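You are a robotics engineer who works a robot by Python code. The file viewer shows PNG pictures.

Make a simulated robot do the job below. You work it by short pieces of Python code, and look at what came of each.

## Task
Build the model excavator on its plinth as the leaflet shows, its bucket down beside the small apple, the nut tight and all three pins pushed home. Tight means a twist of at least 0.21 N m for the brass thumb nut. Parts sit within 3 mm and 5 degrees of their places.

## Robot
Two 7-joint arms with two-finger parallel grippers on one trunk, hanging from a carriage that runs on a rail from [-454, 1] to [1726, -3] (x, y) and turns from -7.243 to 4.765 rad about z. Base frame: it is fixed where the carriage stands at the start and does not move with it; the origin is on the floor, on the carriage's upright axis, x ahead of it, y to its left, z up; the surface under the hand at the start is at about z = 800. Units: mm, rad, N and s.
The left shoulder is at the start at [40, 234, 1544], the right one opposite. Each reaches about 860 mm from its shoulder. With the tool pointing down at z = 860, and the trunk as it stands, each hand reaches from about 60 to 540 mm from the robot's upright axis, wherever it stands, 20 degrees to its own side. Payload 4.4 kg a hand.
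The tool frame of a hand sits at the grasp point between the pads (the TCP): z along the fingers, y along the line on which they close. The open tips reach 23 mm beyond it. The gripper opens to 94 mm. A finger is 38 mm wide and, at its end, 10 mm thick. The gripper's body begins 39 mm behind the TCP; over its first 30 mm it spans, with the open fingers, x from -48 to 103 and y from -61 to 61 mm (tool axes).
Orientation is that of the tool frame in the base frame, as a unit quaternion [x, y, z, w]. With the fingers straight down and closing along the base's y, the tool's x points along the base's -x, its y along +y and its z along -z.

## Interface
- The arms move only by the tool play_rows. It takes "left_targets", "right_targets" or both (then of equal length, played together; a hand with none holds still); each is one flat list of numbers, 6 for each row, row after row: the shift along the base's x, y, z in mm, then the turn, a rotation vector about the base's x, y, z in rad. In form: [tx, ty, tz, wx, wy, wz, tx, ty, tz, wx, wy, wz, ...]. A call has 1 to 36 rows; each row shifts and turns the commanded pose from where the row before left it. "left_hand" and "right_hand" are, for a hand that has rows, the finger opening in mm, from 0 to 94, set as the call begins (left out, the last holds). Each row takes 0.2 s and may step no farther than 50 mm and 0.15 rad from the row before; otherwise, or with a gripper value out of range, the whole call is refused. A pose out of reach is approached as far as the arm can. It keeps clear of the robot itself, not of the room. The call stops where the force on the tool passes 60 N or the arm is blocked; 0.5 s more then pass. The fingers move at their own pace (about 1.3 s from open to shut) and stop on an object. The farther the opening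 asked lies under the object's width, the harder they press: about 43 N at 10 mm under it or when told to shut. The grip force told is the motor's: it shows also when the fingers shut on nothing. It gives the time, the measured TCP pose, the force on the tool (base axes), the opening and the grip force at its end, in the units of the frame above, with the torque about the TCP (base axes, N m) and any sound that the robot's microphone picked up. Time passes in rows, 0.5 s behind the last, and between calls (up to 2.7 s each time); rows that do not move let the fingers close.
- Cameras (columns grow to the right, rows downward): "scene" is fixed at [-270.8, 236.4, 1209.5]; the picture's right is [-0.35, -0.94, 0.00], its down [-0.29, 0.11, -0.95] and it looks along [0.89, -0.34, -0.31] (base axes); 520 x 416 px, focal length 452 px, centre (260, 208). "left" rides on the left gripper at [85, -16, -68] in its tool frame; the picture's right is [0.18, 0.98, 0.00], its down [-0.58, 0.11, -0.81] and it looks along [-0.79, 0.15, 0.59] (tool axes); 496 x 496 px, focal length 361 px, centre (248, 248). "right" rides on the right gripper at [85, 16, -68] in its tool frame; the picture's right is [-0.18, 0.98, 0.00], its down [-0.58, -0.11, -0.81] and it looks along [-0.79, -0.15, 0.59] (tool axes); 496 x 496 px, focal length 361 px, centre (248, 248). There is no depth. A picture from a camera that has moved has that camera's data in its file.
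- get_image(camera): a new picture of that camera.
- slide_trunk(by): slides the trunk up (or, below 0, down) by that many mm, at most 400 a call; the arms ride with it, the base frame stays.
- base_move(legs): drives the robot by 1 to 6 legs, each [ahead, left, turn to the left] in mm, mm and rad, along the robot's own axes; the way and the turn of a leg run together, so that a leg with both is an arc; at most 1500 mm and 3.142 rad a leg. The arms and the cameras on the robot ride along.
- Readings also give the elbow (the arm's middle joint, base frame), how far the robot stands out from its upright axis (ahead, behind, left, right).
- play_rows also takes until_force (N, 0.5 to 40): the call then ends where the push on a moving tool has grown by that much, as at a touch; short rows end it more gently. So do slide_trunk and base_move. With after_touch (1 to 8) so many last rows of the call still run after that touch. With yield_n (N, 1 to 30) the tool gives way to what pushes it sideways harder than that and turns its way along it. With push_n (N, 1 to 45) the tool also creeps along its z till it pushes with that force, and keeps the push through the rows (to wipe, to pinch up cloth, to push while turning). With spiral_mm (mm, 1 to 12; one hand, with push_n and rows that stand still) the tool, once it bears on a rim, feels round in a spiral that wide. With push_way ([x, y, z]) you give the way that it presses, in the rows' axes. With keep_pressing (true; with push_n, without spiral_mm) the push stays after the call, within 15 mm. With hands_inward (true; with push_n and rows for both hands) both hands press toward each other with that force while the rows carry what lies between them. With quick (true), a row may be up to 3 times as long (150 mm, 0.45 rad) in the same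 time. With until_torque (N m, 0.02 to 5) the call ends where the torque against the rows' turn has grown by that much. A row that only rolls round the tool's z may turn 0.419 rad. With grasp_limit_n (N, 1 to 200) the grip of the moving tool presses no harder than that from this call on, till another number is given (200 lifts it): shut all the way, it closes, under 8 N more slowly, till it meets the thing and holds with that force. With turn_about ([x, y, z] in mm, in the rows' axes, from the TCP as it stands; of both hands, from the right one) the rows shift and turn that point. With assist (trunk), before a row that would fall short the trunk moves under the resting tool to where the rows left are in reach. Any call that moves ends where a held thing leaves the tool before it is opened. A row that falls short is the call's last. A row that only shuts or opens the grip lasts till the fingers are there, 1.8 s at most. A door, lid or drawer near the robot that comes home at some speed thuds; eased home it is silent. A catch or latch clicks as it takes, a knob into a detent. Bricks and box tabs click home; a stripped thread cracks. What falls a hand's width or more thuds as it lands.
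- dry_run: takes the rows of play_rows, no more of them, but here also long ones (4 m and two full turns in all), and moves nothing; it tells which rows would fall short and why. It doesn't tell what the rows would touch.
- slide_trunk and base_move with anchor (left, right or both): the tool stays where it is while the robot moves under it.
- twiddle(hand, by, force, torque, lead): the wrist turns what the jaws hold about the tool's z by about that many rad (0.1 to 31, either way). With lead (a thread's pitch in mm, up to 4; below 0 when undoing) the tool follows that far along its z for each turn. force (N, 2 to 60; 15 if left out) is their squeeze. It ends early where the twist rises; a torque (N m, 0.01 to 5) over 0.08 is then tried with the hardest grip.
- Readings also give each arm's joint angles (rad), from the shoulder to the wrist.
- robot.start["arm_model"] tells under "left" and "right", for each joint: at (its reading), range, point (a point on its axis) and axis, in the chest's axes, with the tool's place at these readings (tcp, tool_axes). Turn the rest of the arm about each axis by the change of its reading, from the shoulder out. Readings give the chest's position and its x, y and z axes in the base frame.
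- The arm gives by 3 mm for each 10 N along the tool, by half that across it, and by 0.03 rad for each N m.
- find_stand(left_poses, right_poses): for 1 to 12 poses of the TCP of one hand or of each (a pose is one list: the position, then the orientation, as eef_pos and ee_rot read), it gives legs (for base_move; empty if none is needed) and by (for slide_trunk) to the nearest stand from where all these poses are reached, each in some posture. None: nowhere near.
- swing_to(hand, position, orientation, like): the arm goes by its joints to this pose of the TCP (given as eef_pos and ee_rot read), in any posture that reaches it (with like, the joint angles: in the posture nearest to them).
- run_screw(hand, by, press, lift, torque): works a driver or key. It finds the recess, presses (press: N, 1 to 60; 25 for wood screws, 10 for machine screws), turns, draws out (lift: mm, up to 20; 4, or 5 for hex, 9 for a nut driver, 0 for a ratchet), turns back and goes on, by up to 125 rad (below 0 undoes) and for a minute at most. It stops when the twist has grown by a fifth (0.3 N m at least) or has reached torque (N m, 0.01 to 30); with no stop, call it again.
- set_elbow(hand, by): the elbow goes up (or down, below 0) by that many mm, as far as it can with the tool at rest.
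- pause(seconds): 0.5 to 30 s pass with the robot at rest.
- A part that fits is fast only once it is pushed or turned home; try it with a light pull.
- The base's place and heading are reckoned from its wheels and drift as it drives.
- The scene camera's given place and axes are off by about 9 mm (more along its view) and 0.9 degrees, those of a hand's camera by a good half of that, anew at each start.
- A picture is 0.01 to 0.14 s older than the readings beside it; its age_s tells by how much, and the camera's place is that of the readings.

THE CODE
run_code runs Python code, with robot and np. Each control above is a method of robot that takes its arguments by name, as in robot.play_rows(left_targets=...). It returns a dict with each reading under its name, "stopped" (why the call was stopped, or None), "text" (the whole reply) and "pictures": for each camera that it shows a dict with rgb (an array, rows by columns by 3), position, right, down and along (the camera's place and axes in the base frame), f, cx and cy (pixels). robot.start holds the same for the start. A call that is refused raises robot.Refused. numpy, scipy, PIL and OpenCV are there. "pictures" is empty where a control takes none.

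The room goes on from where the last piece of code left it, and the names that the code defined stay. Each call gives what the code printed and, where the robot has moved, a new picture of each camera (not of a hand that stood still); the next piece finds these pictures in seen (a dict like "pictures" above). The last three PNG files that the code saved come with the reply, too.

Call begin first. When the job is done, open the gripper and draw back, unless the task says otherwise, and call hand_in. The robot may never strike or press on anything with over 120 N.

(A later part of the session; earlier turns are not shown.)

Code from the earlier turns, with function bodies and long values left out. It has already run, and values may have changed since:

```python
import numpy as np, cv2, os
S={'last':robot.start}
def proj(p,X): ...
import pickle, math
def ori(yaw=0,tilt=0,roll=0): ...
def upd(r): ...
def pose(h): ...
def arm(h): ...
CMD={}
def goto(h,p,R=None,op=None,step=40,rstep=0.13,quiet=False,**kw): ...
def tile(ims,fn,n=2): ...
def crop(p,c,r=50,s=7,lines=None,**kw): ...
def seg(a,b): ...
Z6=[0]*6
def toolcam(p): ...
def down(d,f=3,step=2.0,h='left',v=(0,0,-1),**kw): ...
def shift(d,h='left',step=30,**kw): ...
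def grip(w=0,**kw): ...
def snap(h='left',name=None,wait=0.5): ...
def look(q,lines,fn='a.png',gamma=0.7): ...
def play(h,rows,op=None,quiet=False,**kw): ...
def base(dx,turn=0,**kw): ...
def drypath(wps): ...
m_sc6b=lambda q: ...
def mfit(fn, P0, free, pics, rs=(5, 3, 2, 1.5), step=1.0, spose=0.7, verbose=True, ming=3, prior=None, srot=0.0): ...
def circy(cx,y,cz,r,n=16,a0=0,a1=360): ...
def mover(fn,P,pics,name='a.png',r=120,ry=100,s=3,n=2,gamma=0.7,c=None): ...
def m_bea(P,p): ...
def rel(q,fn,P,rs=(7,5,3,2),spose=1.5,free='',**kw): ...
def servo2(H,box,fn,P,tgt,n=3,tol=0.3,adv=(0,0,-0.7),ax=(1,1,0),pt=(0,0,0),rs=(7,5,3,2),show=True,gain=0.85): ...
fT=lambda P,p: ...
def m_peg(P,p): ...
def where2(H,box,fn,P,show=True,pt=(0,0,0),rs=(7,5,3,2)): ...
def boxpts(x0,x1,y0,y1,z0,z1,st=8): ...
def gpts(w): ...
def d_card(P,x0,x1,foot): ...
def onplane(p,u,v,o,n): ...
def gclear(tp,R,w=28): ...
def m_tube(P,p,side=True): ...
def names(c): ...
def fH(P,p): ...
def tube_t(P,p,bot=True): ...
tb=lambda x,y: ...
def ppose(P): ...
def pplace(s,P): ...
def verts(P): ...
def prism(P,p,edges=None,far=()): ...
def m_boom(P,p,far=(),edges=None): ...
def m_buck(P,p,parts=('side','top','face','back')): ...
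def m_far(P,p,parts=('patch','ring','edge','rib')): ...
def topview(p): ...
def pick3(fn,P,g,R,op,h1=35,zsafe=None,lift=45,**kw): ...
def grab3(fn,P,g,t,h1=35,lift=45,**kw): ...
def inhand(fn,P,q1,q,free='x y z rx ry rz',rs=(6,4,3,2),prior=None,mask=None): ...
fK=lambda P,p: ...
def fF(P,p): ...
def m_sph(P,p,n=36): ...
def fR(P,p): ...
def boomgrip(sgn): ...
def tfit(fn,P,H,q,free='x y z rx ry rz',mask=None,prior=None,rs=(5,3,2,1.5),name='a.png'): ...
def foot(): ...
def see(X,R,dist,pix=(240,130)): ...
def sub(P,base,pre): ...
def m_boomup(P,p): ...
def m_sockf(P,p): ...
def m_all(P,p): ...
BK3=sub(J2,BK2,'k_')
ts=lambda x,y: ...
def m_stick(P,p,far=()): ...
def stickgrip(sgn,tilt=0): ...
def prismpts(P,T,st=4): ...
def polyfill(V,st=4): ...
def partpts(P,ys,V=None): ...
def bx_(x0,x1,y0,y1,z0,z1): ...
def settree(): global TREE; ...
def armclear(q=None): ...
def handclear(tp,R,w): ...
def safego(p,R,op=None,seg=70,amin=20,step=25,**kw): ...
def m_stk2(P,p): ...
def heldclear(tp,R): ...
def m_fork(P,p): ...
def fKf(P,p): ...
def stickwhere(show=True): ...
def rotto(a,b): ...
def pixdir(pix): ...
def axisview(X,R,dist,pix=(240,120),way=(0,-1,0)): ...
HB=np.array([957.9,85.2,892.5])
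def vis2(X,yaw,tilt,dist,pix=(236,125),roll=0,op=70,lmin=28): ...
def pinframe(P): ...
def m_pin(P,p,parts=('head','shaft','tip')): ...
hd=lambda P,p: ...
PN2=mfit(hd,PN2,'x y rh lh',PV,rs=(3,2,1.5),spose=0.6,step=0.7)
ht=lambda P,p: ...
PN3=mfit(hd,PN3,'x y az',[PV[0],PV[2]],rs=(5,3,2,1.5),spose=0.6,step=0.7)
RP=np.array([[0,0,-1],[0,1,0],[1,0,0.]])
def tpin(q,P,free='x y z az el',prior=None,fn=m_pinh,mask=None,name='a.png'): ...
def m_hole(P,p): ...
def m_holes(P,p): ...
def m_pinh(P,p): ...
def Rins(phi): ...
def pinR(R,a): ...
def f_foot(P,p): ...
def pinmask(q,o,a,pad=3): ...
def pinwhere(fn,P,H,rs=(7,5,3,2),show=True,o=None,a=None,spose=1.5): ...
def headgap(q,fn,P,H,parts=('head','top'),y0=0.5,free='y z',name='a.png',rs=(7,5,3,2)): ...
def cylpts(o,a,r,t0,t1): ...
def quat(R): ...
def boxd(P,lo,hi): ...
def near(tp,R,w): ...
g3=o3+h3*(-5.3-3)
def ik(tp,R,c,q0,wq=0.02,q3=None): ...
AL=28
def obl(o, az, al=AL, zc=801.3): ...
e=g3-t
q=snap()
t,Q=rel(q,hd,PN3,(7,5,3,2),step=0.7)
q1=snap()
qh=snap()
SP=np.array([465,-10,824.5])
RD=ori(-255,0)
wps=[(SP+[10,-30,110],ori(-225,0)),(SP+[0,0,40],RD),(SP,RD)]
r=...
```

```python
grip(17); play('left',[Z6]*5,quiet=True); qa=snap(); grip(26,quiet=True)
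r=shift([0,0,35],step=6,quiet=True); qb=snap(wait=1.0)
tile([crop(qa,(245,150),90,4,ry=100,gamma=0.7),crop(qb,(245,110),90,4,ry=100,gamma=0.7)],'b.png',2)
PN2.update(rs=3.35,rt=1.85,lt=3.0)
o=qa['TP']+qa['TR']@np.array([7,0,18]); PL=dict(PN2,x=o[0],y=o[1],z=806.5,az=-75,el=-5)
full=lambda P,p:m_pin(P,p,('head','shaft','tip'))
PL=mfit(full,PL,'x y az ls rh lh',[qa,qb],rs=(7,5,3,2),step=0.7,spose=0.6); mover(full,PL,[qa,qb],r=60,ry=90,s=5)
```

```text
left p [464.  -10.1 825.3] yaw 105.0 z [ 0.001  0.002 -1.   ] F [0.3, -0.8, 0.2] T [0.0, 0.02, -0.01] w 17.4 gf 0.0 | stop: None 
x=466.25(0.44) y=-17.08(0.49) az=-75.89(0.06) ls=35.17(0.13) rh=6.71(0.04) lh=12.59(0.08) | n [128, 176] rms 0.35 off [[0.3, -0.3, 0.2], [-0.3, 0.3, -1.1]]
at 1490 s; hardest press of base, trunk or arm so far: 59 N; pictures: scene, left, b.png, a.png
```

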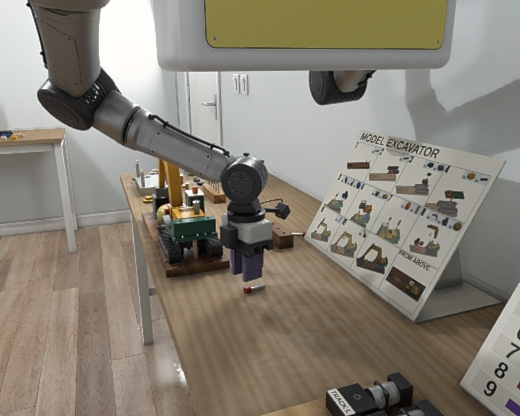

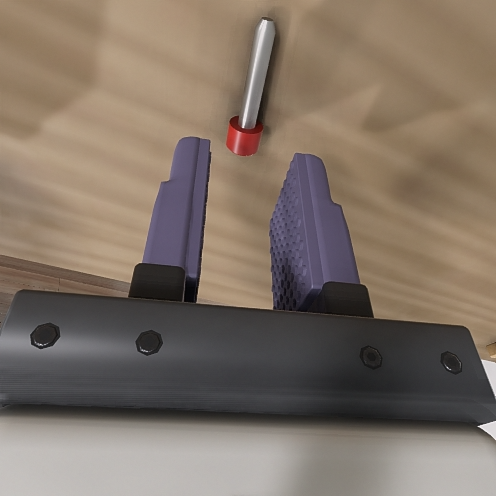

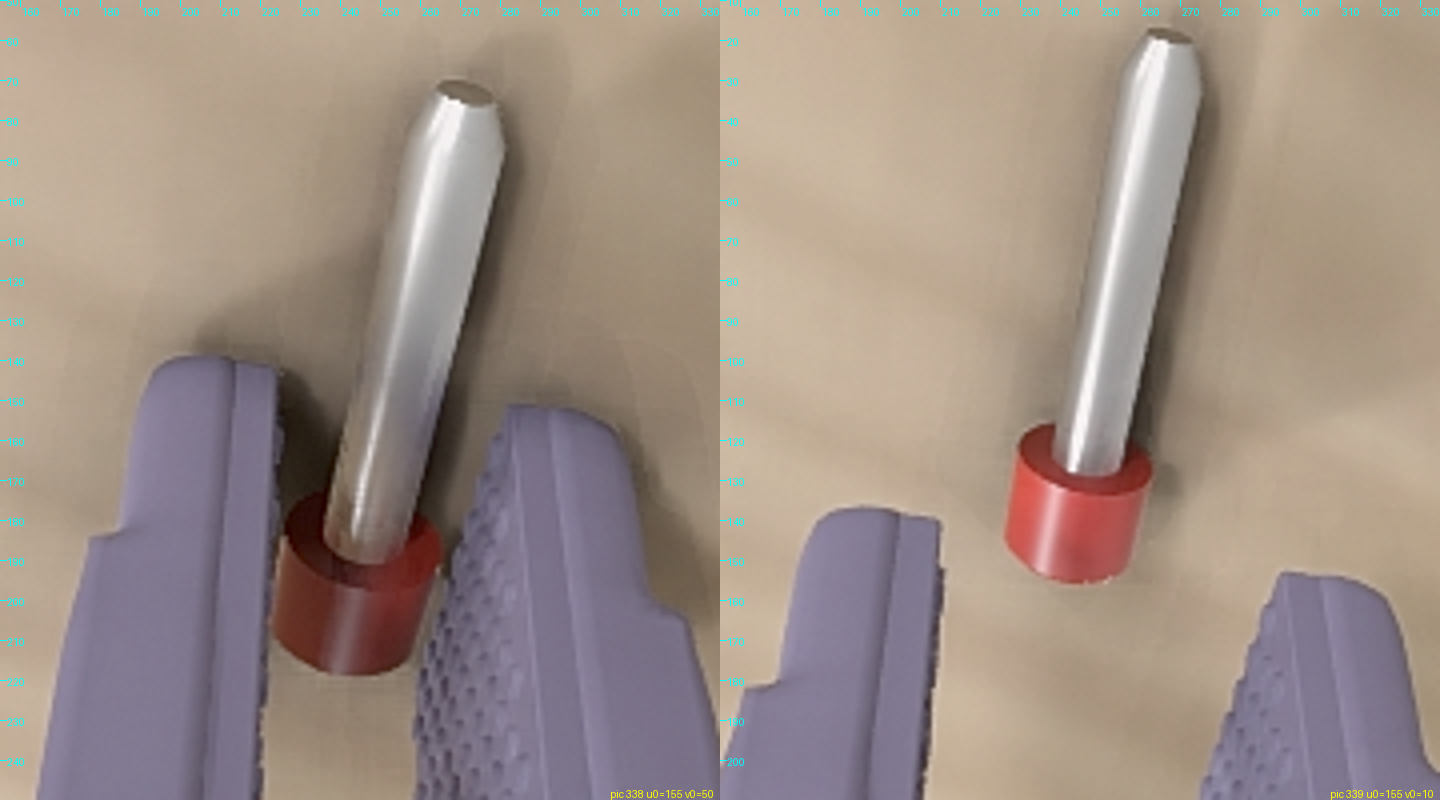

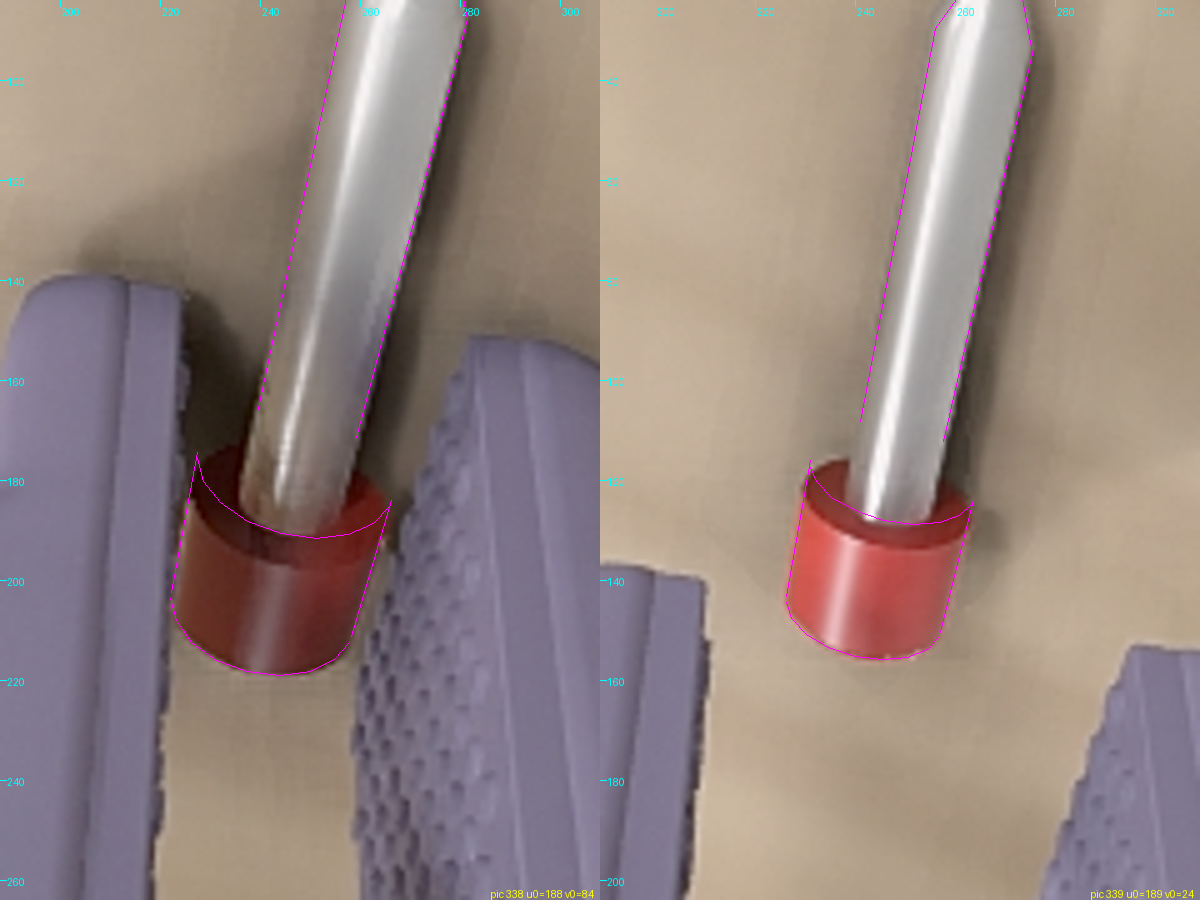

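```python
o,a=pinframe(PL); o=o-a*2.0; PL.update(x=o[0],y=o[1],lh=10.6,ls=37.2)
PL=mfit(full,PL,'x y az ls rh lh rs',[qa,qb],rs=(2,1.5,1.5),step=0.7,spose=0.6)
shift([0,30,100],step=20,quiet=True)
for yaw in(-200,-140,-80,-20): safego([465,40,970],ori(yaw,0),step=30)
o,a=pinframe(PL); tO,RO=obl(o,PL['az']); print(tO,near(tO,RO,26),handclear(tO,RO,26))
wps=[(np.array([450,40,950.]),ori(20,-10,0)),(tO+[-10,30,70],RO),(tO+[0,0,25],RO),(tO,RO)]
drypath(wps)
```

```text
x=465.81(0.45) y=-15.04(0.52) az=-75.91(0.06) ls=37.48(0.16) rh=6.73(0.04) lh=10.04(0.07) rs=3.32(0.02) | n [128, 177] rms 0.30 off [[0.4, -0.4, 1.0], [-0.4, 0.4, -0.7]]
at [465.  40. 970.] hand 93.4 arm [295, 202] q [1.091, 0.363, -1.967, 2.258, 0.864, -1.463, -1.464]
at [465.  40. 970.] hand 94.0 arm [281, 199] q [0.86, 0.424, -1.74, 2.26, 0.778, -1.646, -0.579]
at [465.  40. 970.] hand 110.3 arm [269, 195] q [0.609, 0.431, -1.489, 2.257, 0.665, -1.817, 0.271]
at [465.  40. 970.] hand 110.3 arm [267, 195] q [0.569, 0.426, -1.442, 2.262, 0.648, -1.852, 1.279]
[460.91    4.476 828.432] [{'leaf': np.float64(195.2), 'block': np.float64(204.6), 'z': np.float64(801.3)}, {'leaf': np.float64(250.1), 'block': np.float64(240.4), 'z': np.float64(811.9)}] (np.float64(97.0), np.float64(89.7))
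11 rows: every row is in reach
at 1506 s; hardest press of base, trunk or arm so far: 59 N; pictures: scene, left
```

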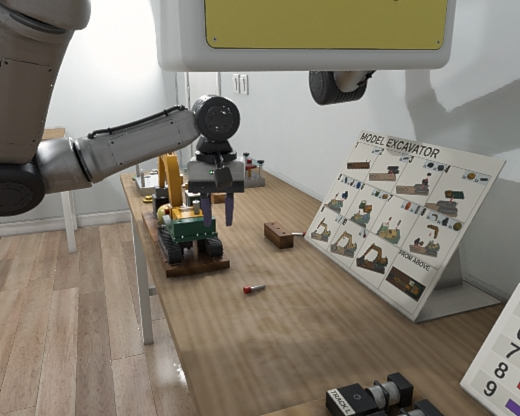

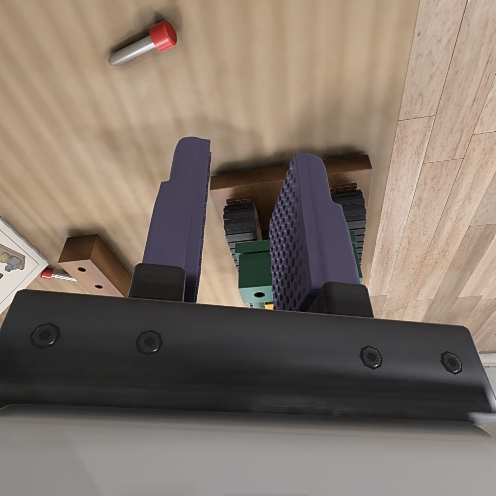

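```python
for p_,R_ in wps[:3]: safego(p_,R_)
arm('left')
q=snap(); t,Q=rel(q,full,PL,(7,5,3,2),step=0.7,spose=1.0); print('rel',t-tO,q['TP']-tO)
look(q,np.array(full(Q,q))+Q['_off'][0])
```

```text
at [450.  40. 950.] hand 114.1 arm [282, 179] q [0.405, 0.435, -1.281, 2.204, 0.717, -1.819, 1.834]
at [451.  34. 898.] hand 81.8 arm [446, 157] q [-0.3, 0.536, -0.712, 2.047, 1.014, -0.602, 2.152]
at [461.   4. 853.] hand 93.5 arm [419, 130] q [-0.236, 0.443, -0.775, 1.868, 1.061, -0.548, 2.049]
left q [-0.236, 0.443, -0.775, 1.868, 1.061, -0.548, 2.049] elbow [213.0, 373.5, 1020.4] out [697.0, 94.0, 454.0, 319.0] base [234.3, -0.8, -0.003] chest [233.3, -1.2, 1363.4]
rel [ 1.309  1.123 28.01 ] [ 1.553 -1.376 26.383]
at 1515 s; hardest press of base, trunk or arm so far: 59 N; pictures: scene, left, a.png
```

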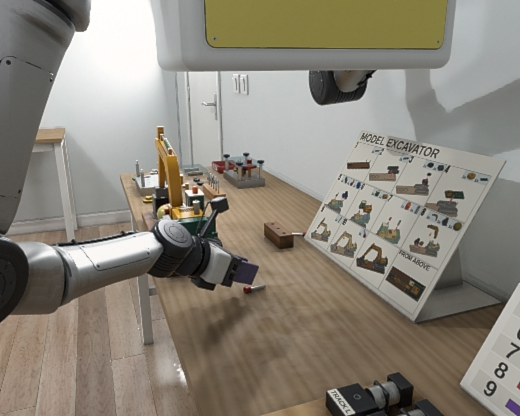

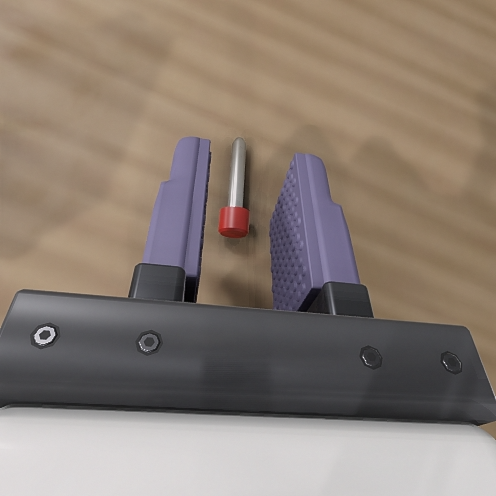

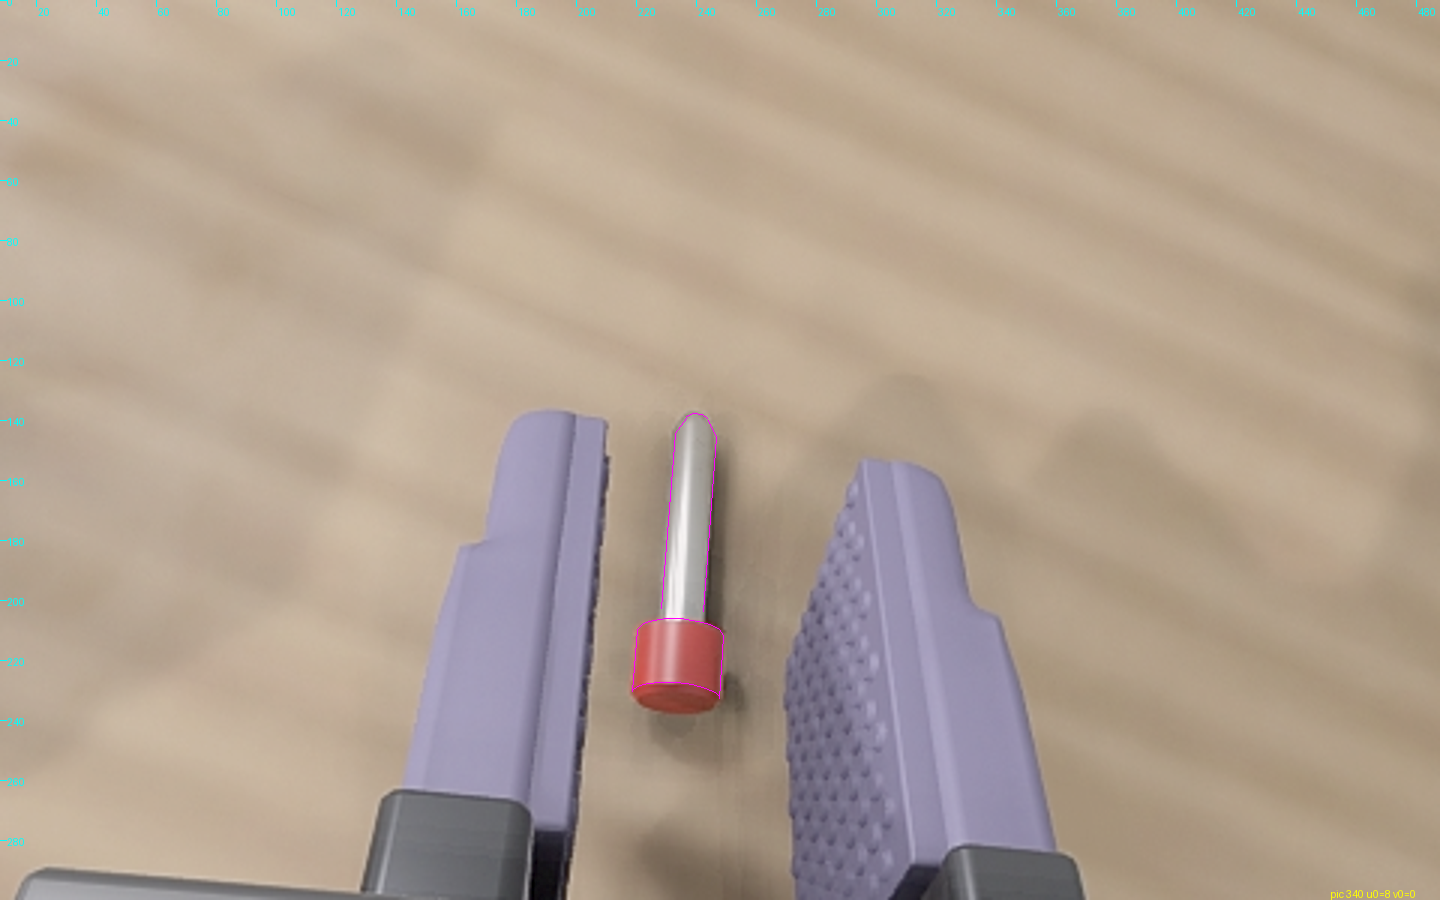

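```python
def obl(o,az,al=AL,zc=801.0,back=1.5):
    R=ori(az-180,-(90-al)); h=np.array([math.cos(math.radians(az)),math.sin(math.radians(az)),0])
    corner=np.array([o[0],o[1],zc])-h*back
    return corner-R@np.array([-18.5,0,23]),R
def relz(q,fn,P,rs=(7,5,3,2)):
    # table height known: only x,y of the pin are free
    Q=mfit(fn,P,'x y az',[q],rs=rs,step=0.7,spose=0.3,verbose=False); return Q
Q=relz(q,full,PL); o,a=pinframe(Q); print(o,Q['az']); tO,RO=obl(o,Q['az'])
goto('left',tO+[0,0,8]+(CMD['left'][0]-q['TP'])*[0.5,0.5,0],RO,step=5,quiet=True,until_force=3)
q=snap(); Q=relz(q,full,Q); o,a=pinframe(Q); tO,RO=obl(o,Q['az']); print(o,Q['az'],q['TP']-tO)
shift((tO-q['TP'])*[1,1,0],quiet=True)
r=down(11,1.5,step=0.5)
q=snap(); Q=relz(q,full,Q); o,a=pinframe(Q); tO,RO=obl(o,Q['az']); print(o,Q['az'],q['TP']-tO,S['last']['left_mean force'],S['last']['left_torque'])
print('head in tool',q['TR'].T@(o-q['TP']))
look(q,np.array(full(Q,q))+Q['_off'][0])
```

```text
[466.083 -17.217 806.5  ] -75.77626914876318
[466.49  -16.316 806.5  ] -75.60984074813999 [ 0.945 -0.737  9.91 ]
left p [462.9  -2.9 827.1] yaw 103.8 z [ 0.214 -0.86  -0.464] F [-0.7, -0.2, -0.4] T [-0.04, -0.01, 0.02] w 26.6 gf 0.1 | stop: stopped in row 21 (left hand): the force on the tool changed by as much as was asked; the commanded pose now lies on the row's line, as far along as the tool got 
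   !! ["stopped in row 21 (left hand): the force on the tool changed by as much as was asked; the commanded pose now lies on the row's line, as far along as the tool got"]
[466.233 -15.583 806.5  ] -75.48559066657582 [ 0.1    0.415 -0.501] [-0.01, -0.17, 0.37] [0.0, 0.0, 0.03]
head in tool [-12.418   0.14   21.785]
at 1523 s; hardest press of base, trunk or arm so far: 59 N; pictures: scene, left, a.png
```

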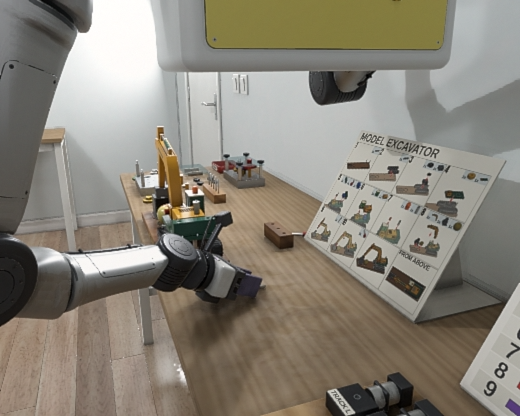

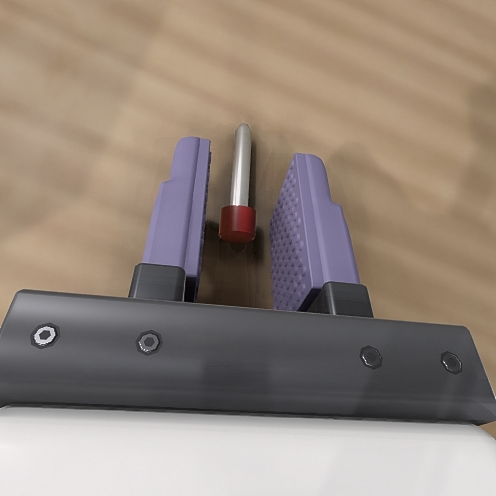

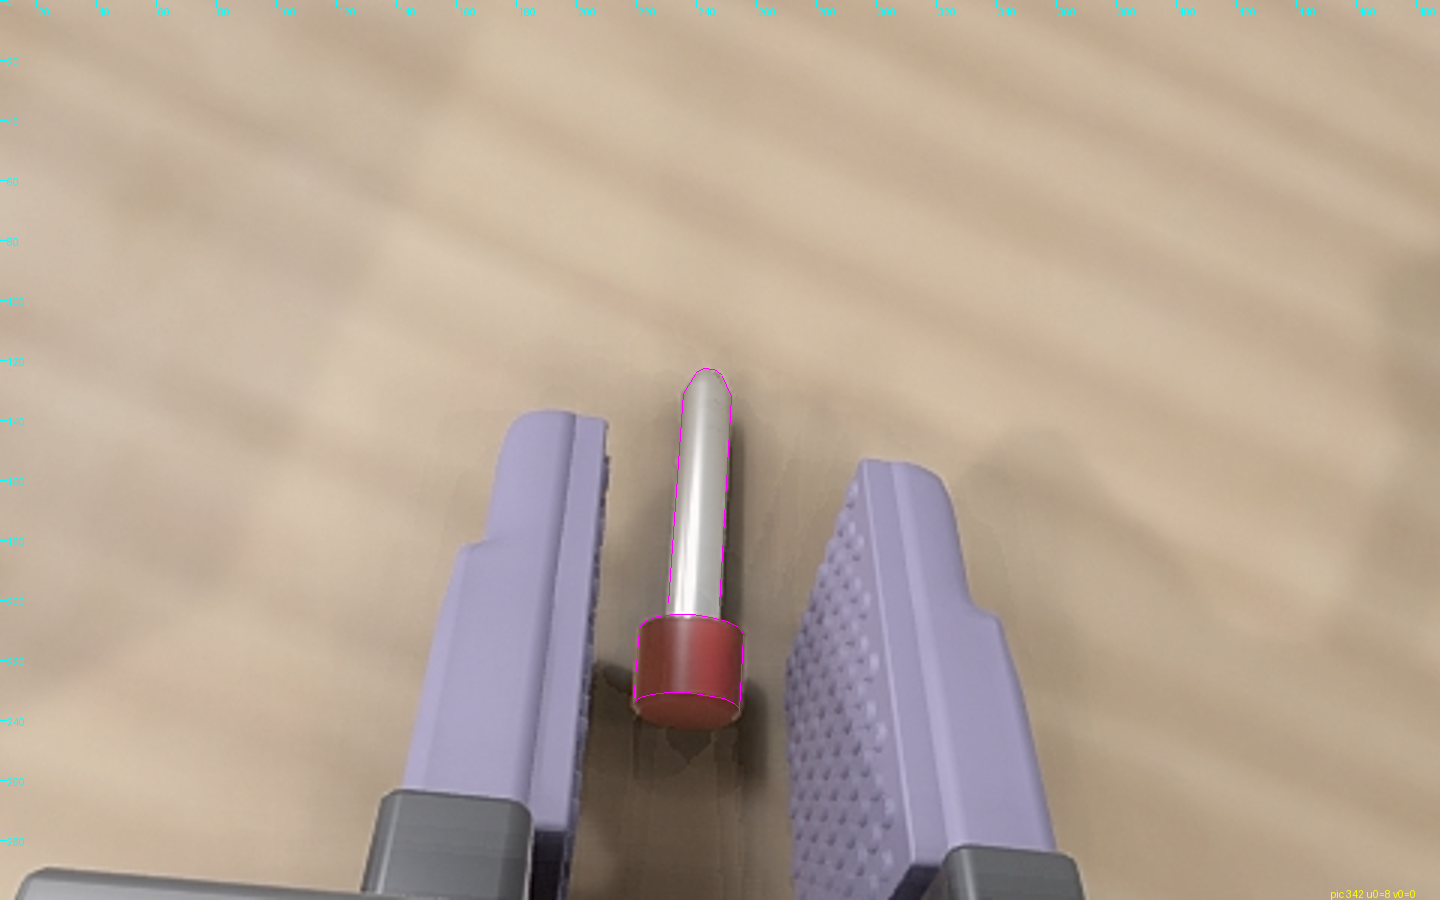

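```python
oT=q['TR'].T@(o-q['TP']); aT=q['TR'].T@a; print(oT,aT)
play('left',[[0,0,0.4,0,0,0]],quiet=True)
grip(0); q1=snap(); print(S['last']['left_mean force'],q1['TP'])
shift([0,0,45],step=6,quiet=True); qh=snap(); print(S['last']['left_grip_width'])
M2=np.zeros((496,496),np.uint8); M2[138:,:233]=1; M2[148:,257:]=1
HP2=dict(PL,R0=RP,x=oT[0],y=0.1,z=oT[2],az=0.5,el=-math.degrees(math.atan2(aT[0],aT[2])),s0=3)
HP2=tpin(qh,HP2,'x y z az el',prior=dict(y=(0.1,0.3),x=(oT[0],0.3),el=(HP2['el'],0.4)),mask=M2,fn=full)
o_,a_=pinframe(HP2)
tile([crop(toolcam(q1),(240,180),40,8,ry=70,gamma=0.7),crop(toolcam(qh),(240,180),40,8,ry=70,gamma=0.7,lines=full(HP2,toolcam(qh)))],'a.png',2)
```

```text
[-12.418   0.14   21.785] [ 0.386 -0.011  0.922]
left p [462.2  -3.4 827.8] yaw 103.7 z [ 0.212 -0.86  -0.464] F [0.4, -0.2, 0.6] T [-0.01, -0.03, 0.0] w 12.4 gf 43.3 | stop: None 
[-0.09, -0.11, 0.38] [462.787  -3.279 828.563]
12.4
x=-12.11(0.25) y=-0.38(0.06) z=20.06(0.24) az=0.21(0.11) el=-23.21(0.26) | n [132] rms 0.26 off [[0.0, -0.0, -0.0]]
head [-12.11  -0.38  20.06] axis [0.394 0.003 0.919] tip [ 2.66 -0.26 54.5 ]
at 1527 s; hardest press of base, trunk or arm so far: 59 N; pictures: scene, left, a.png
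```

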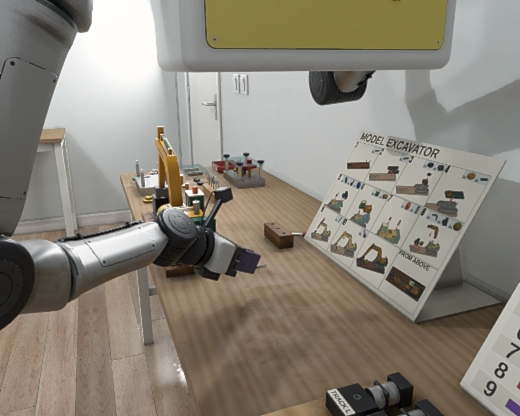

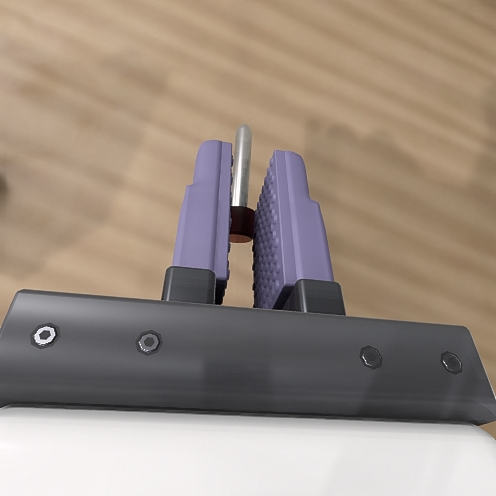

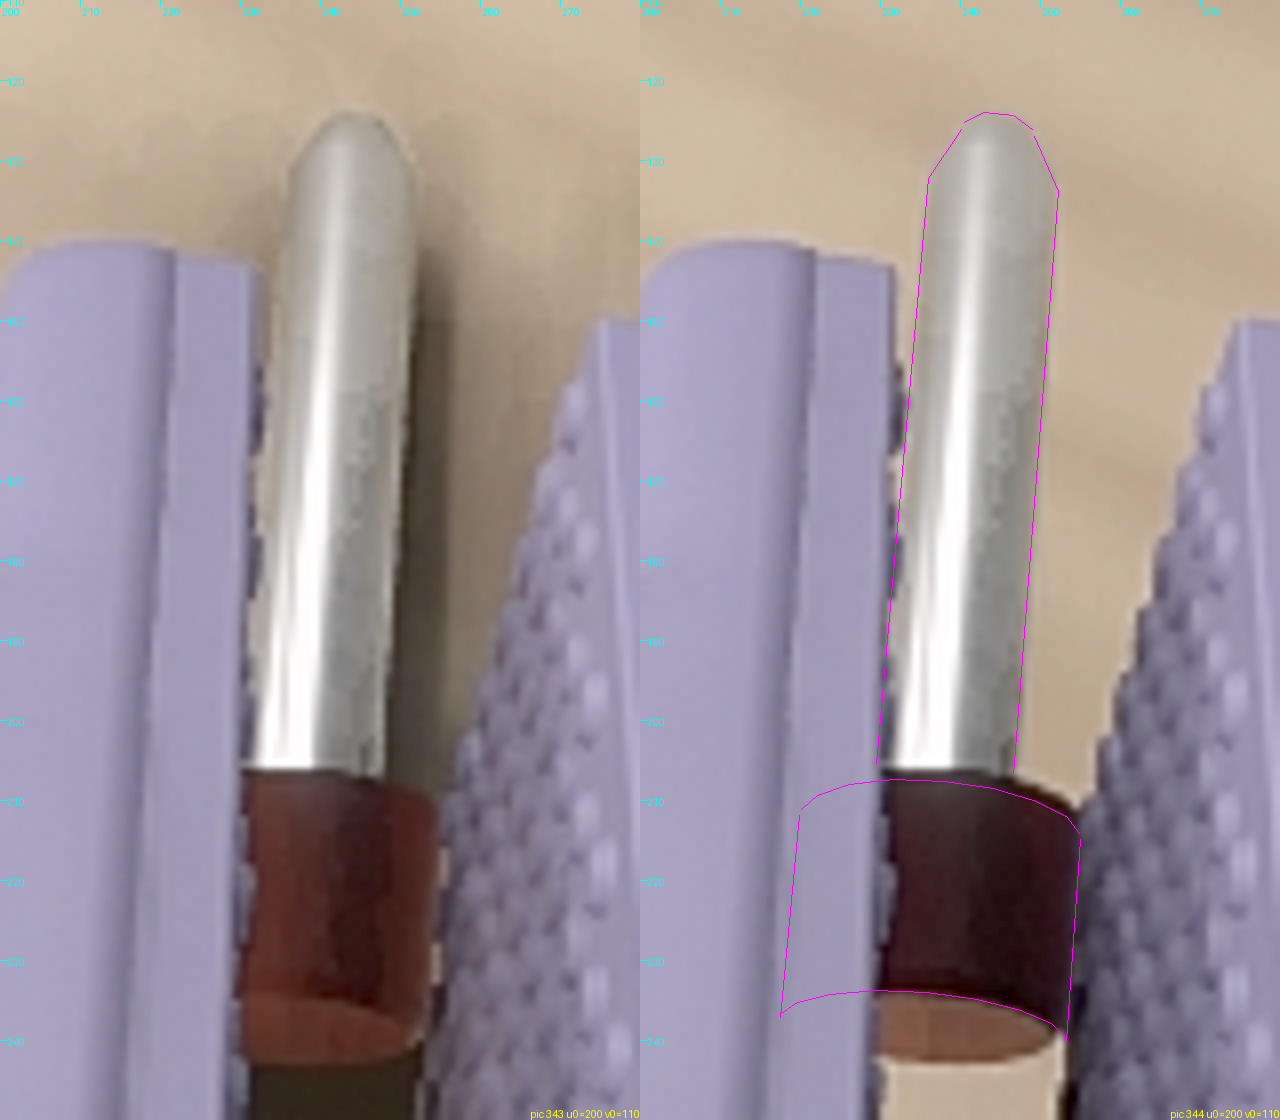

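```python
oT=q['TR'].T@(o+Q['_off'][0]-q['TP']-[0,0,0.2]); print(oT)
HPo=np.array([oT[0],0.0,oT[2]]); HPa=np.array([aT[0],0.003,aT[2]]); HPa/=np.linalg.norm(HPa); HPo=HPo-HPa*0.4
tipT=HPo+HPa*38; print(HPo,tipT,proj(toolcam(qh),tipT))
RI2=pinR(ori(90,-67),HPa); print(RI2.round(3))
safego([465,110,930],RO); safego([500,230,980],RI2)
base(250)
t30=HB+[0,30,0]-RI2@tipT; print(t30,handclear(t30,RI2,12.4),handclear(t30-[0,54,0],RI2,12.4))
wps=[(np.array([t30[0],225,960]),RI2),(t30,RI2),(t30-[0,54,0],RI2)]
if drypath(wps):
    for p_,R_ in wps[:2]: safego(p_,R_)
    q=snap(); look(q,fK(BK3,q),gamma=0.6)
```

```text
[-12.765   0.144  21.968]
[-12.92   -0.001  21.599] [ 1.767  0.113 56.646] [245.312 125.583]
[[ 0.001 -1.     0.003]
 [-0.387 -0.003 -0.922]
 [ 0.922  0.    -0.387]]
at [465. 110. 930.] hand 95.8 arm [477, 197] q [-0.33, 0.749, -0.609, 2.159, 1.223, -0.579, 2.115]
at [500. 230. 980.] hand 110.4 arm [500, 278] q [-0.293, 1.037, -0.403, 2.063, 2.028, -0.857, 1.524]
left p [748.5 231.2 982. ] yaw 90.5 z [ 0.007 -0.921 -0.39 ] F [0.6, 0.5, 1.0] T [-0.02, 0.01, 0.04] w 12.4 gf 43.5 | stop: None 
left q [-0.293, 1.037, -0.403, 2.065, 2.026, -0.855, 1.524] elbow [490.9, 550.3, 1158.8] out [697.0, 94.0, 635.0, 319.0] base [482.0, 0.6, 0.001] chest [483.0, -0.9, 1362.1]
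['hardest press of base, trunk or arm so far: 59 N']
[957.854 168.127 912.764] (np.float64(57.6), np.float64(93.4)) (np.float64(7.6), np.float64(40.6))
7 rows: every row is in reach
at [958. 225. 960.] hand 121.5 arm [319, 247] q [0.342, 0.696, -0.574, 1.447, 1.965, -1.197, 1.581]
at [958. 168. 913.] hand 57.6 arm [285, 194] q [0.346, 0.565, -0.634, 1.354, 1.887, -1.131, 1.534]
at 1540 s; hardest press of base, trunk or arm so far: 59 N; pictures: scene, right, left, a.png
```

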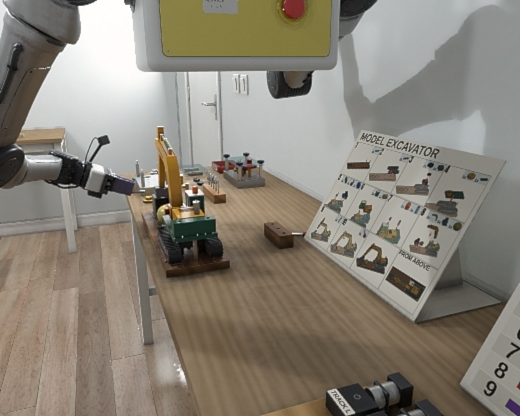

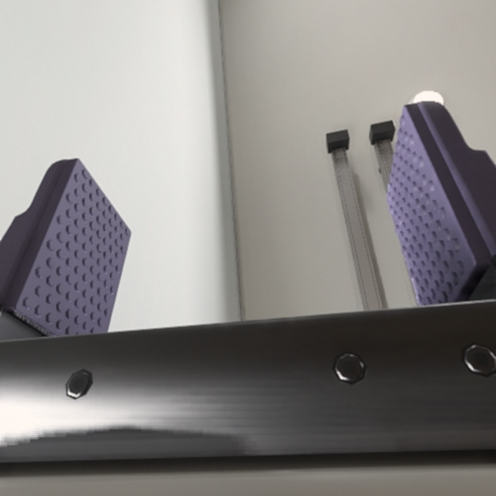

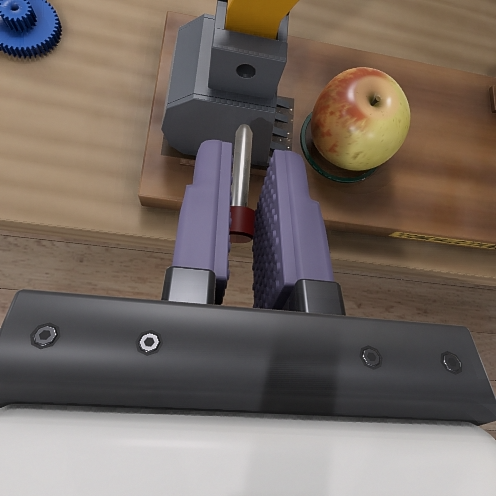

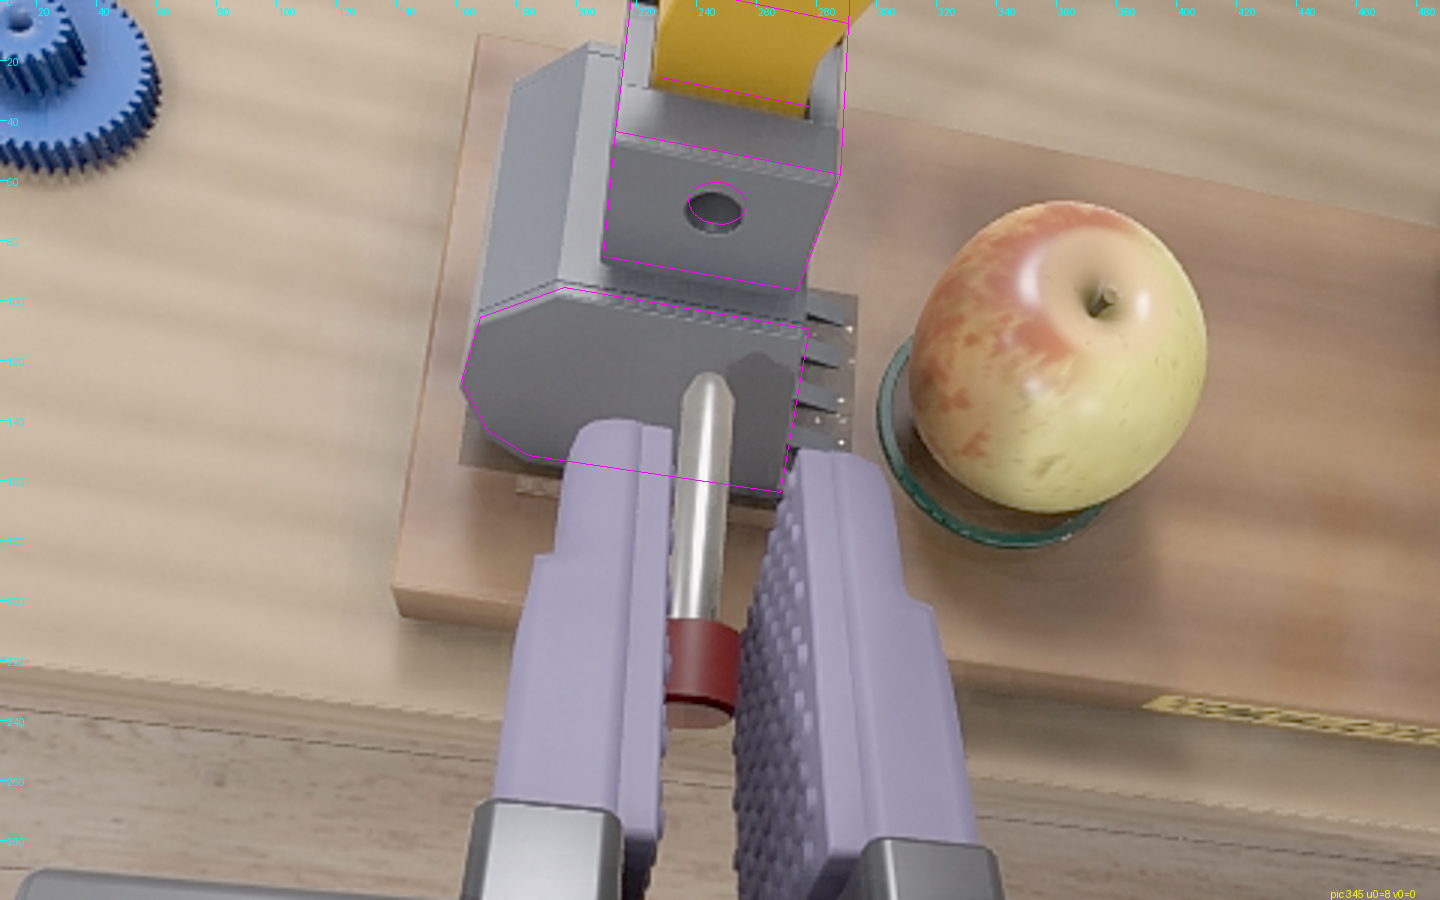

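```python
def f_bk(P,p):
    V=verts(P); hw=P['hw']; sx,sy,sz=P['sx'],P['sy'],P['sz']; zt=V[5,1]; s=[]
    for i in (0,1,2,3,4,6): a,b=V[i],V[(i+1)%7]; s+=seg((a[0],hw,a[1]),(b[0],hw,b[1]))
    s+=circy(P['hx'],sy,P['hz'],P['hr'])+seg((-sx,sy,zt),(-sx,sy,sz))+seg((sx,sy,zt),(sx,sy,sz))+seg((sx,sy,sz),(sx,-sy,sz))+seg((-sx,sy,sz),(-sx,0,sz))+seg((-sx,sy,zt),(sx,sy,zt))
    return pplace(s,P)
HB=np.array(pplace([np.array([[BK3['hx'],BK3['sy'],BK3['hz']]]*2)],BK3))[0][0]; print(HB)
q,tip,_=pinwhere(f_bk,BK3,HB,spose=1.0)
shift(np.array([0,14,0])-tip,step=5,quiet=True)
q,tip,_=pinwhere(f_bk,BK3,HB,spose=1.0)
shift(np.array([0,5,0])-tip,step=3,quiet=True,until_force=2)
q,tip,_=pinwhere(f_bk,BK3,HB,spose=1.0); print('by kinematics',q['TP']+q['TR']@tipT-HB)
```

```text
[957.567  84.985 892.512]
tip [-1.64 28.11  2.21] head [-1.78 66.11  2.27] off [ 0.3  0.9 -0.7] F [-0.07, 0.4, -0.09] T [-0.01, -0.01, 0.0]
tip [ 1.44 14.93 -0.31] head [ 1.29 52.93 -0.26] off [ 0.6  1.3 -1.3] F [-0.11, 0.0, -0.1] T [0.0, 0.01, 0.03]
tip [-0.82  5.11 -0.17] head [-0.94 43.11 -0.1 ] off [ 0.8  1.  -0.1] F [-0.12, -0.39, -0.17] T [0.02, 0.0, 0.02]
by kinematics [ 0.028  6.12  -0.265]
at 1544 s; hardest press of base, trunk or arm so far: 59 N; pictures: scene, left, a.png
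```

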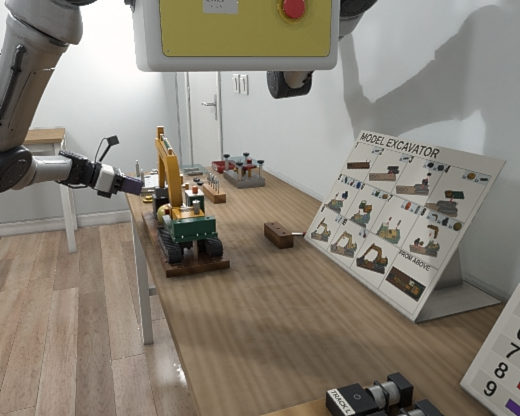

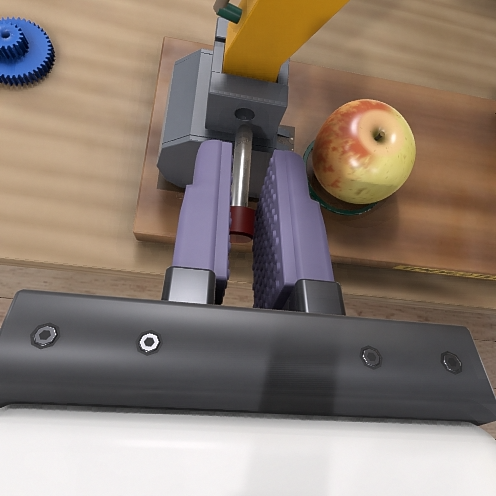

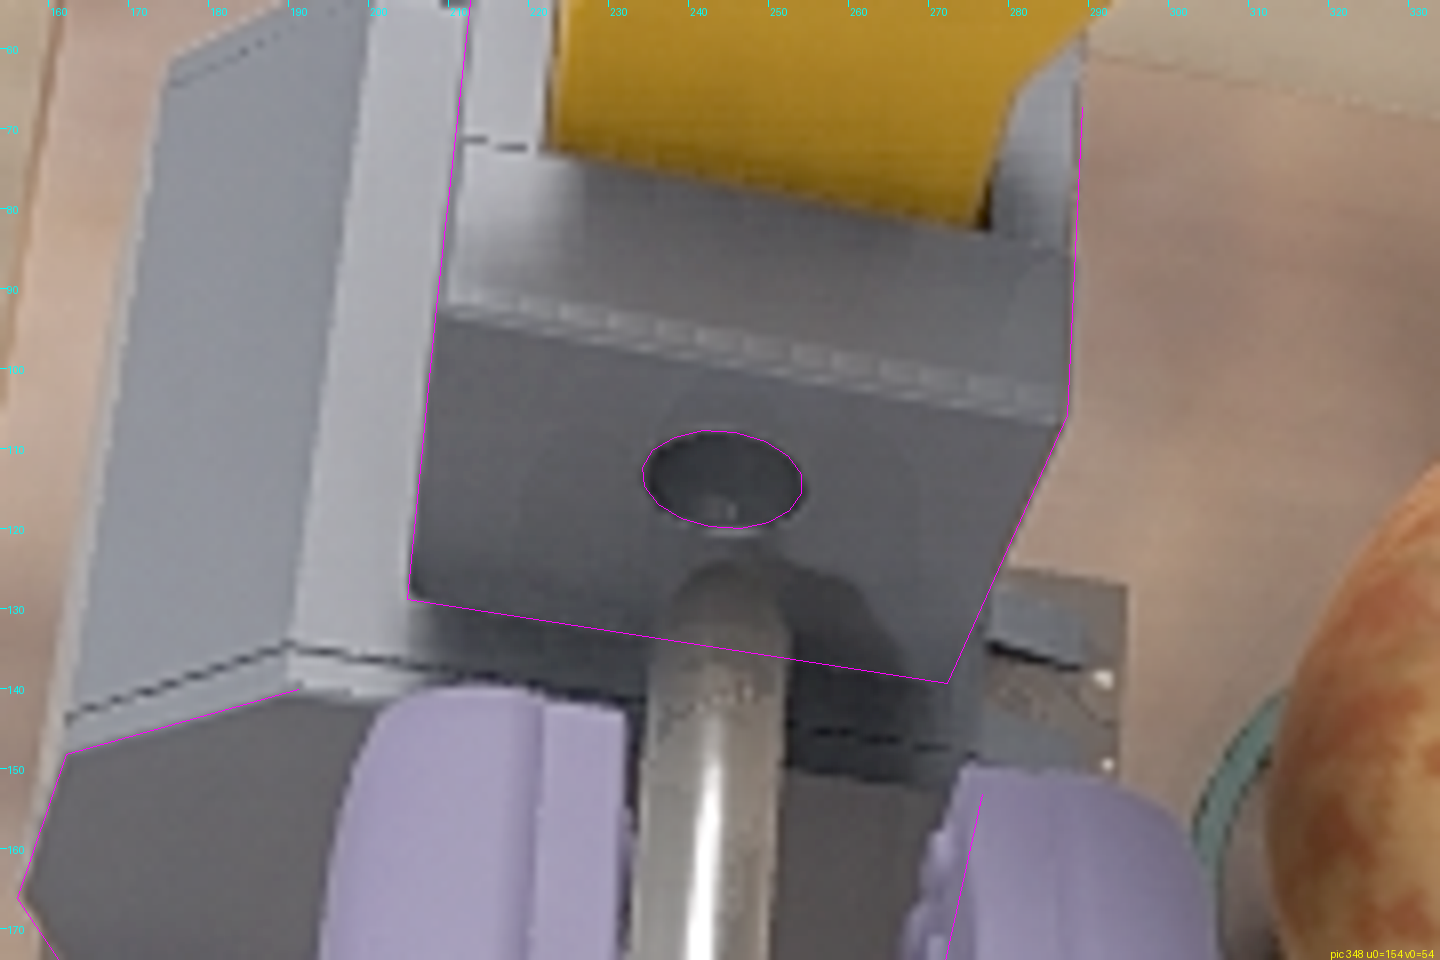

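```python
HPa=(tipT+[0,-0.3,0]-HPo); HPa/=np.linalg.norm(HPa); tipT=HPo+HPa*38
play('left',[[0.3,-1.5,0.1,0,0,0],[0,-1.5,0,0,0,0]],until_force=1.5,quiet=True)
q,tip,_=pinwhere(f_bk,BK3,HB,spose=1.0); print('by kinematics',q['TP']+q['TR']@tipT-HB)
```

```text
tip [-0.44  1.64  0.  ] head [-0.86 39.64  0.03] off [-0.4  1.2 -1.4] F [0.15, -0.27, 0.07] T [0.0, 0.01, 0.0]
by kinematics [-0.803  2.836 -1.42 ]
at 1545 s; hardest press of base, trunk or arm so far: 59 N; pictures: scene, left, a.png
```

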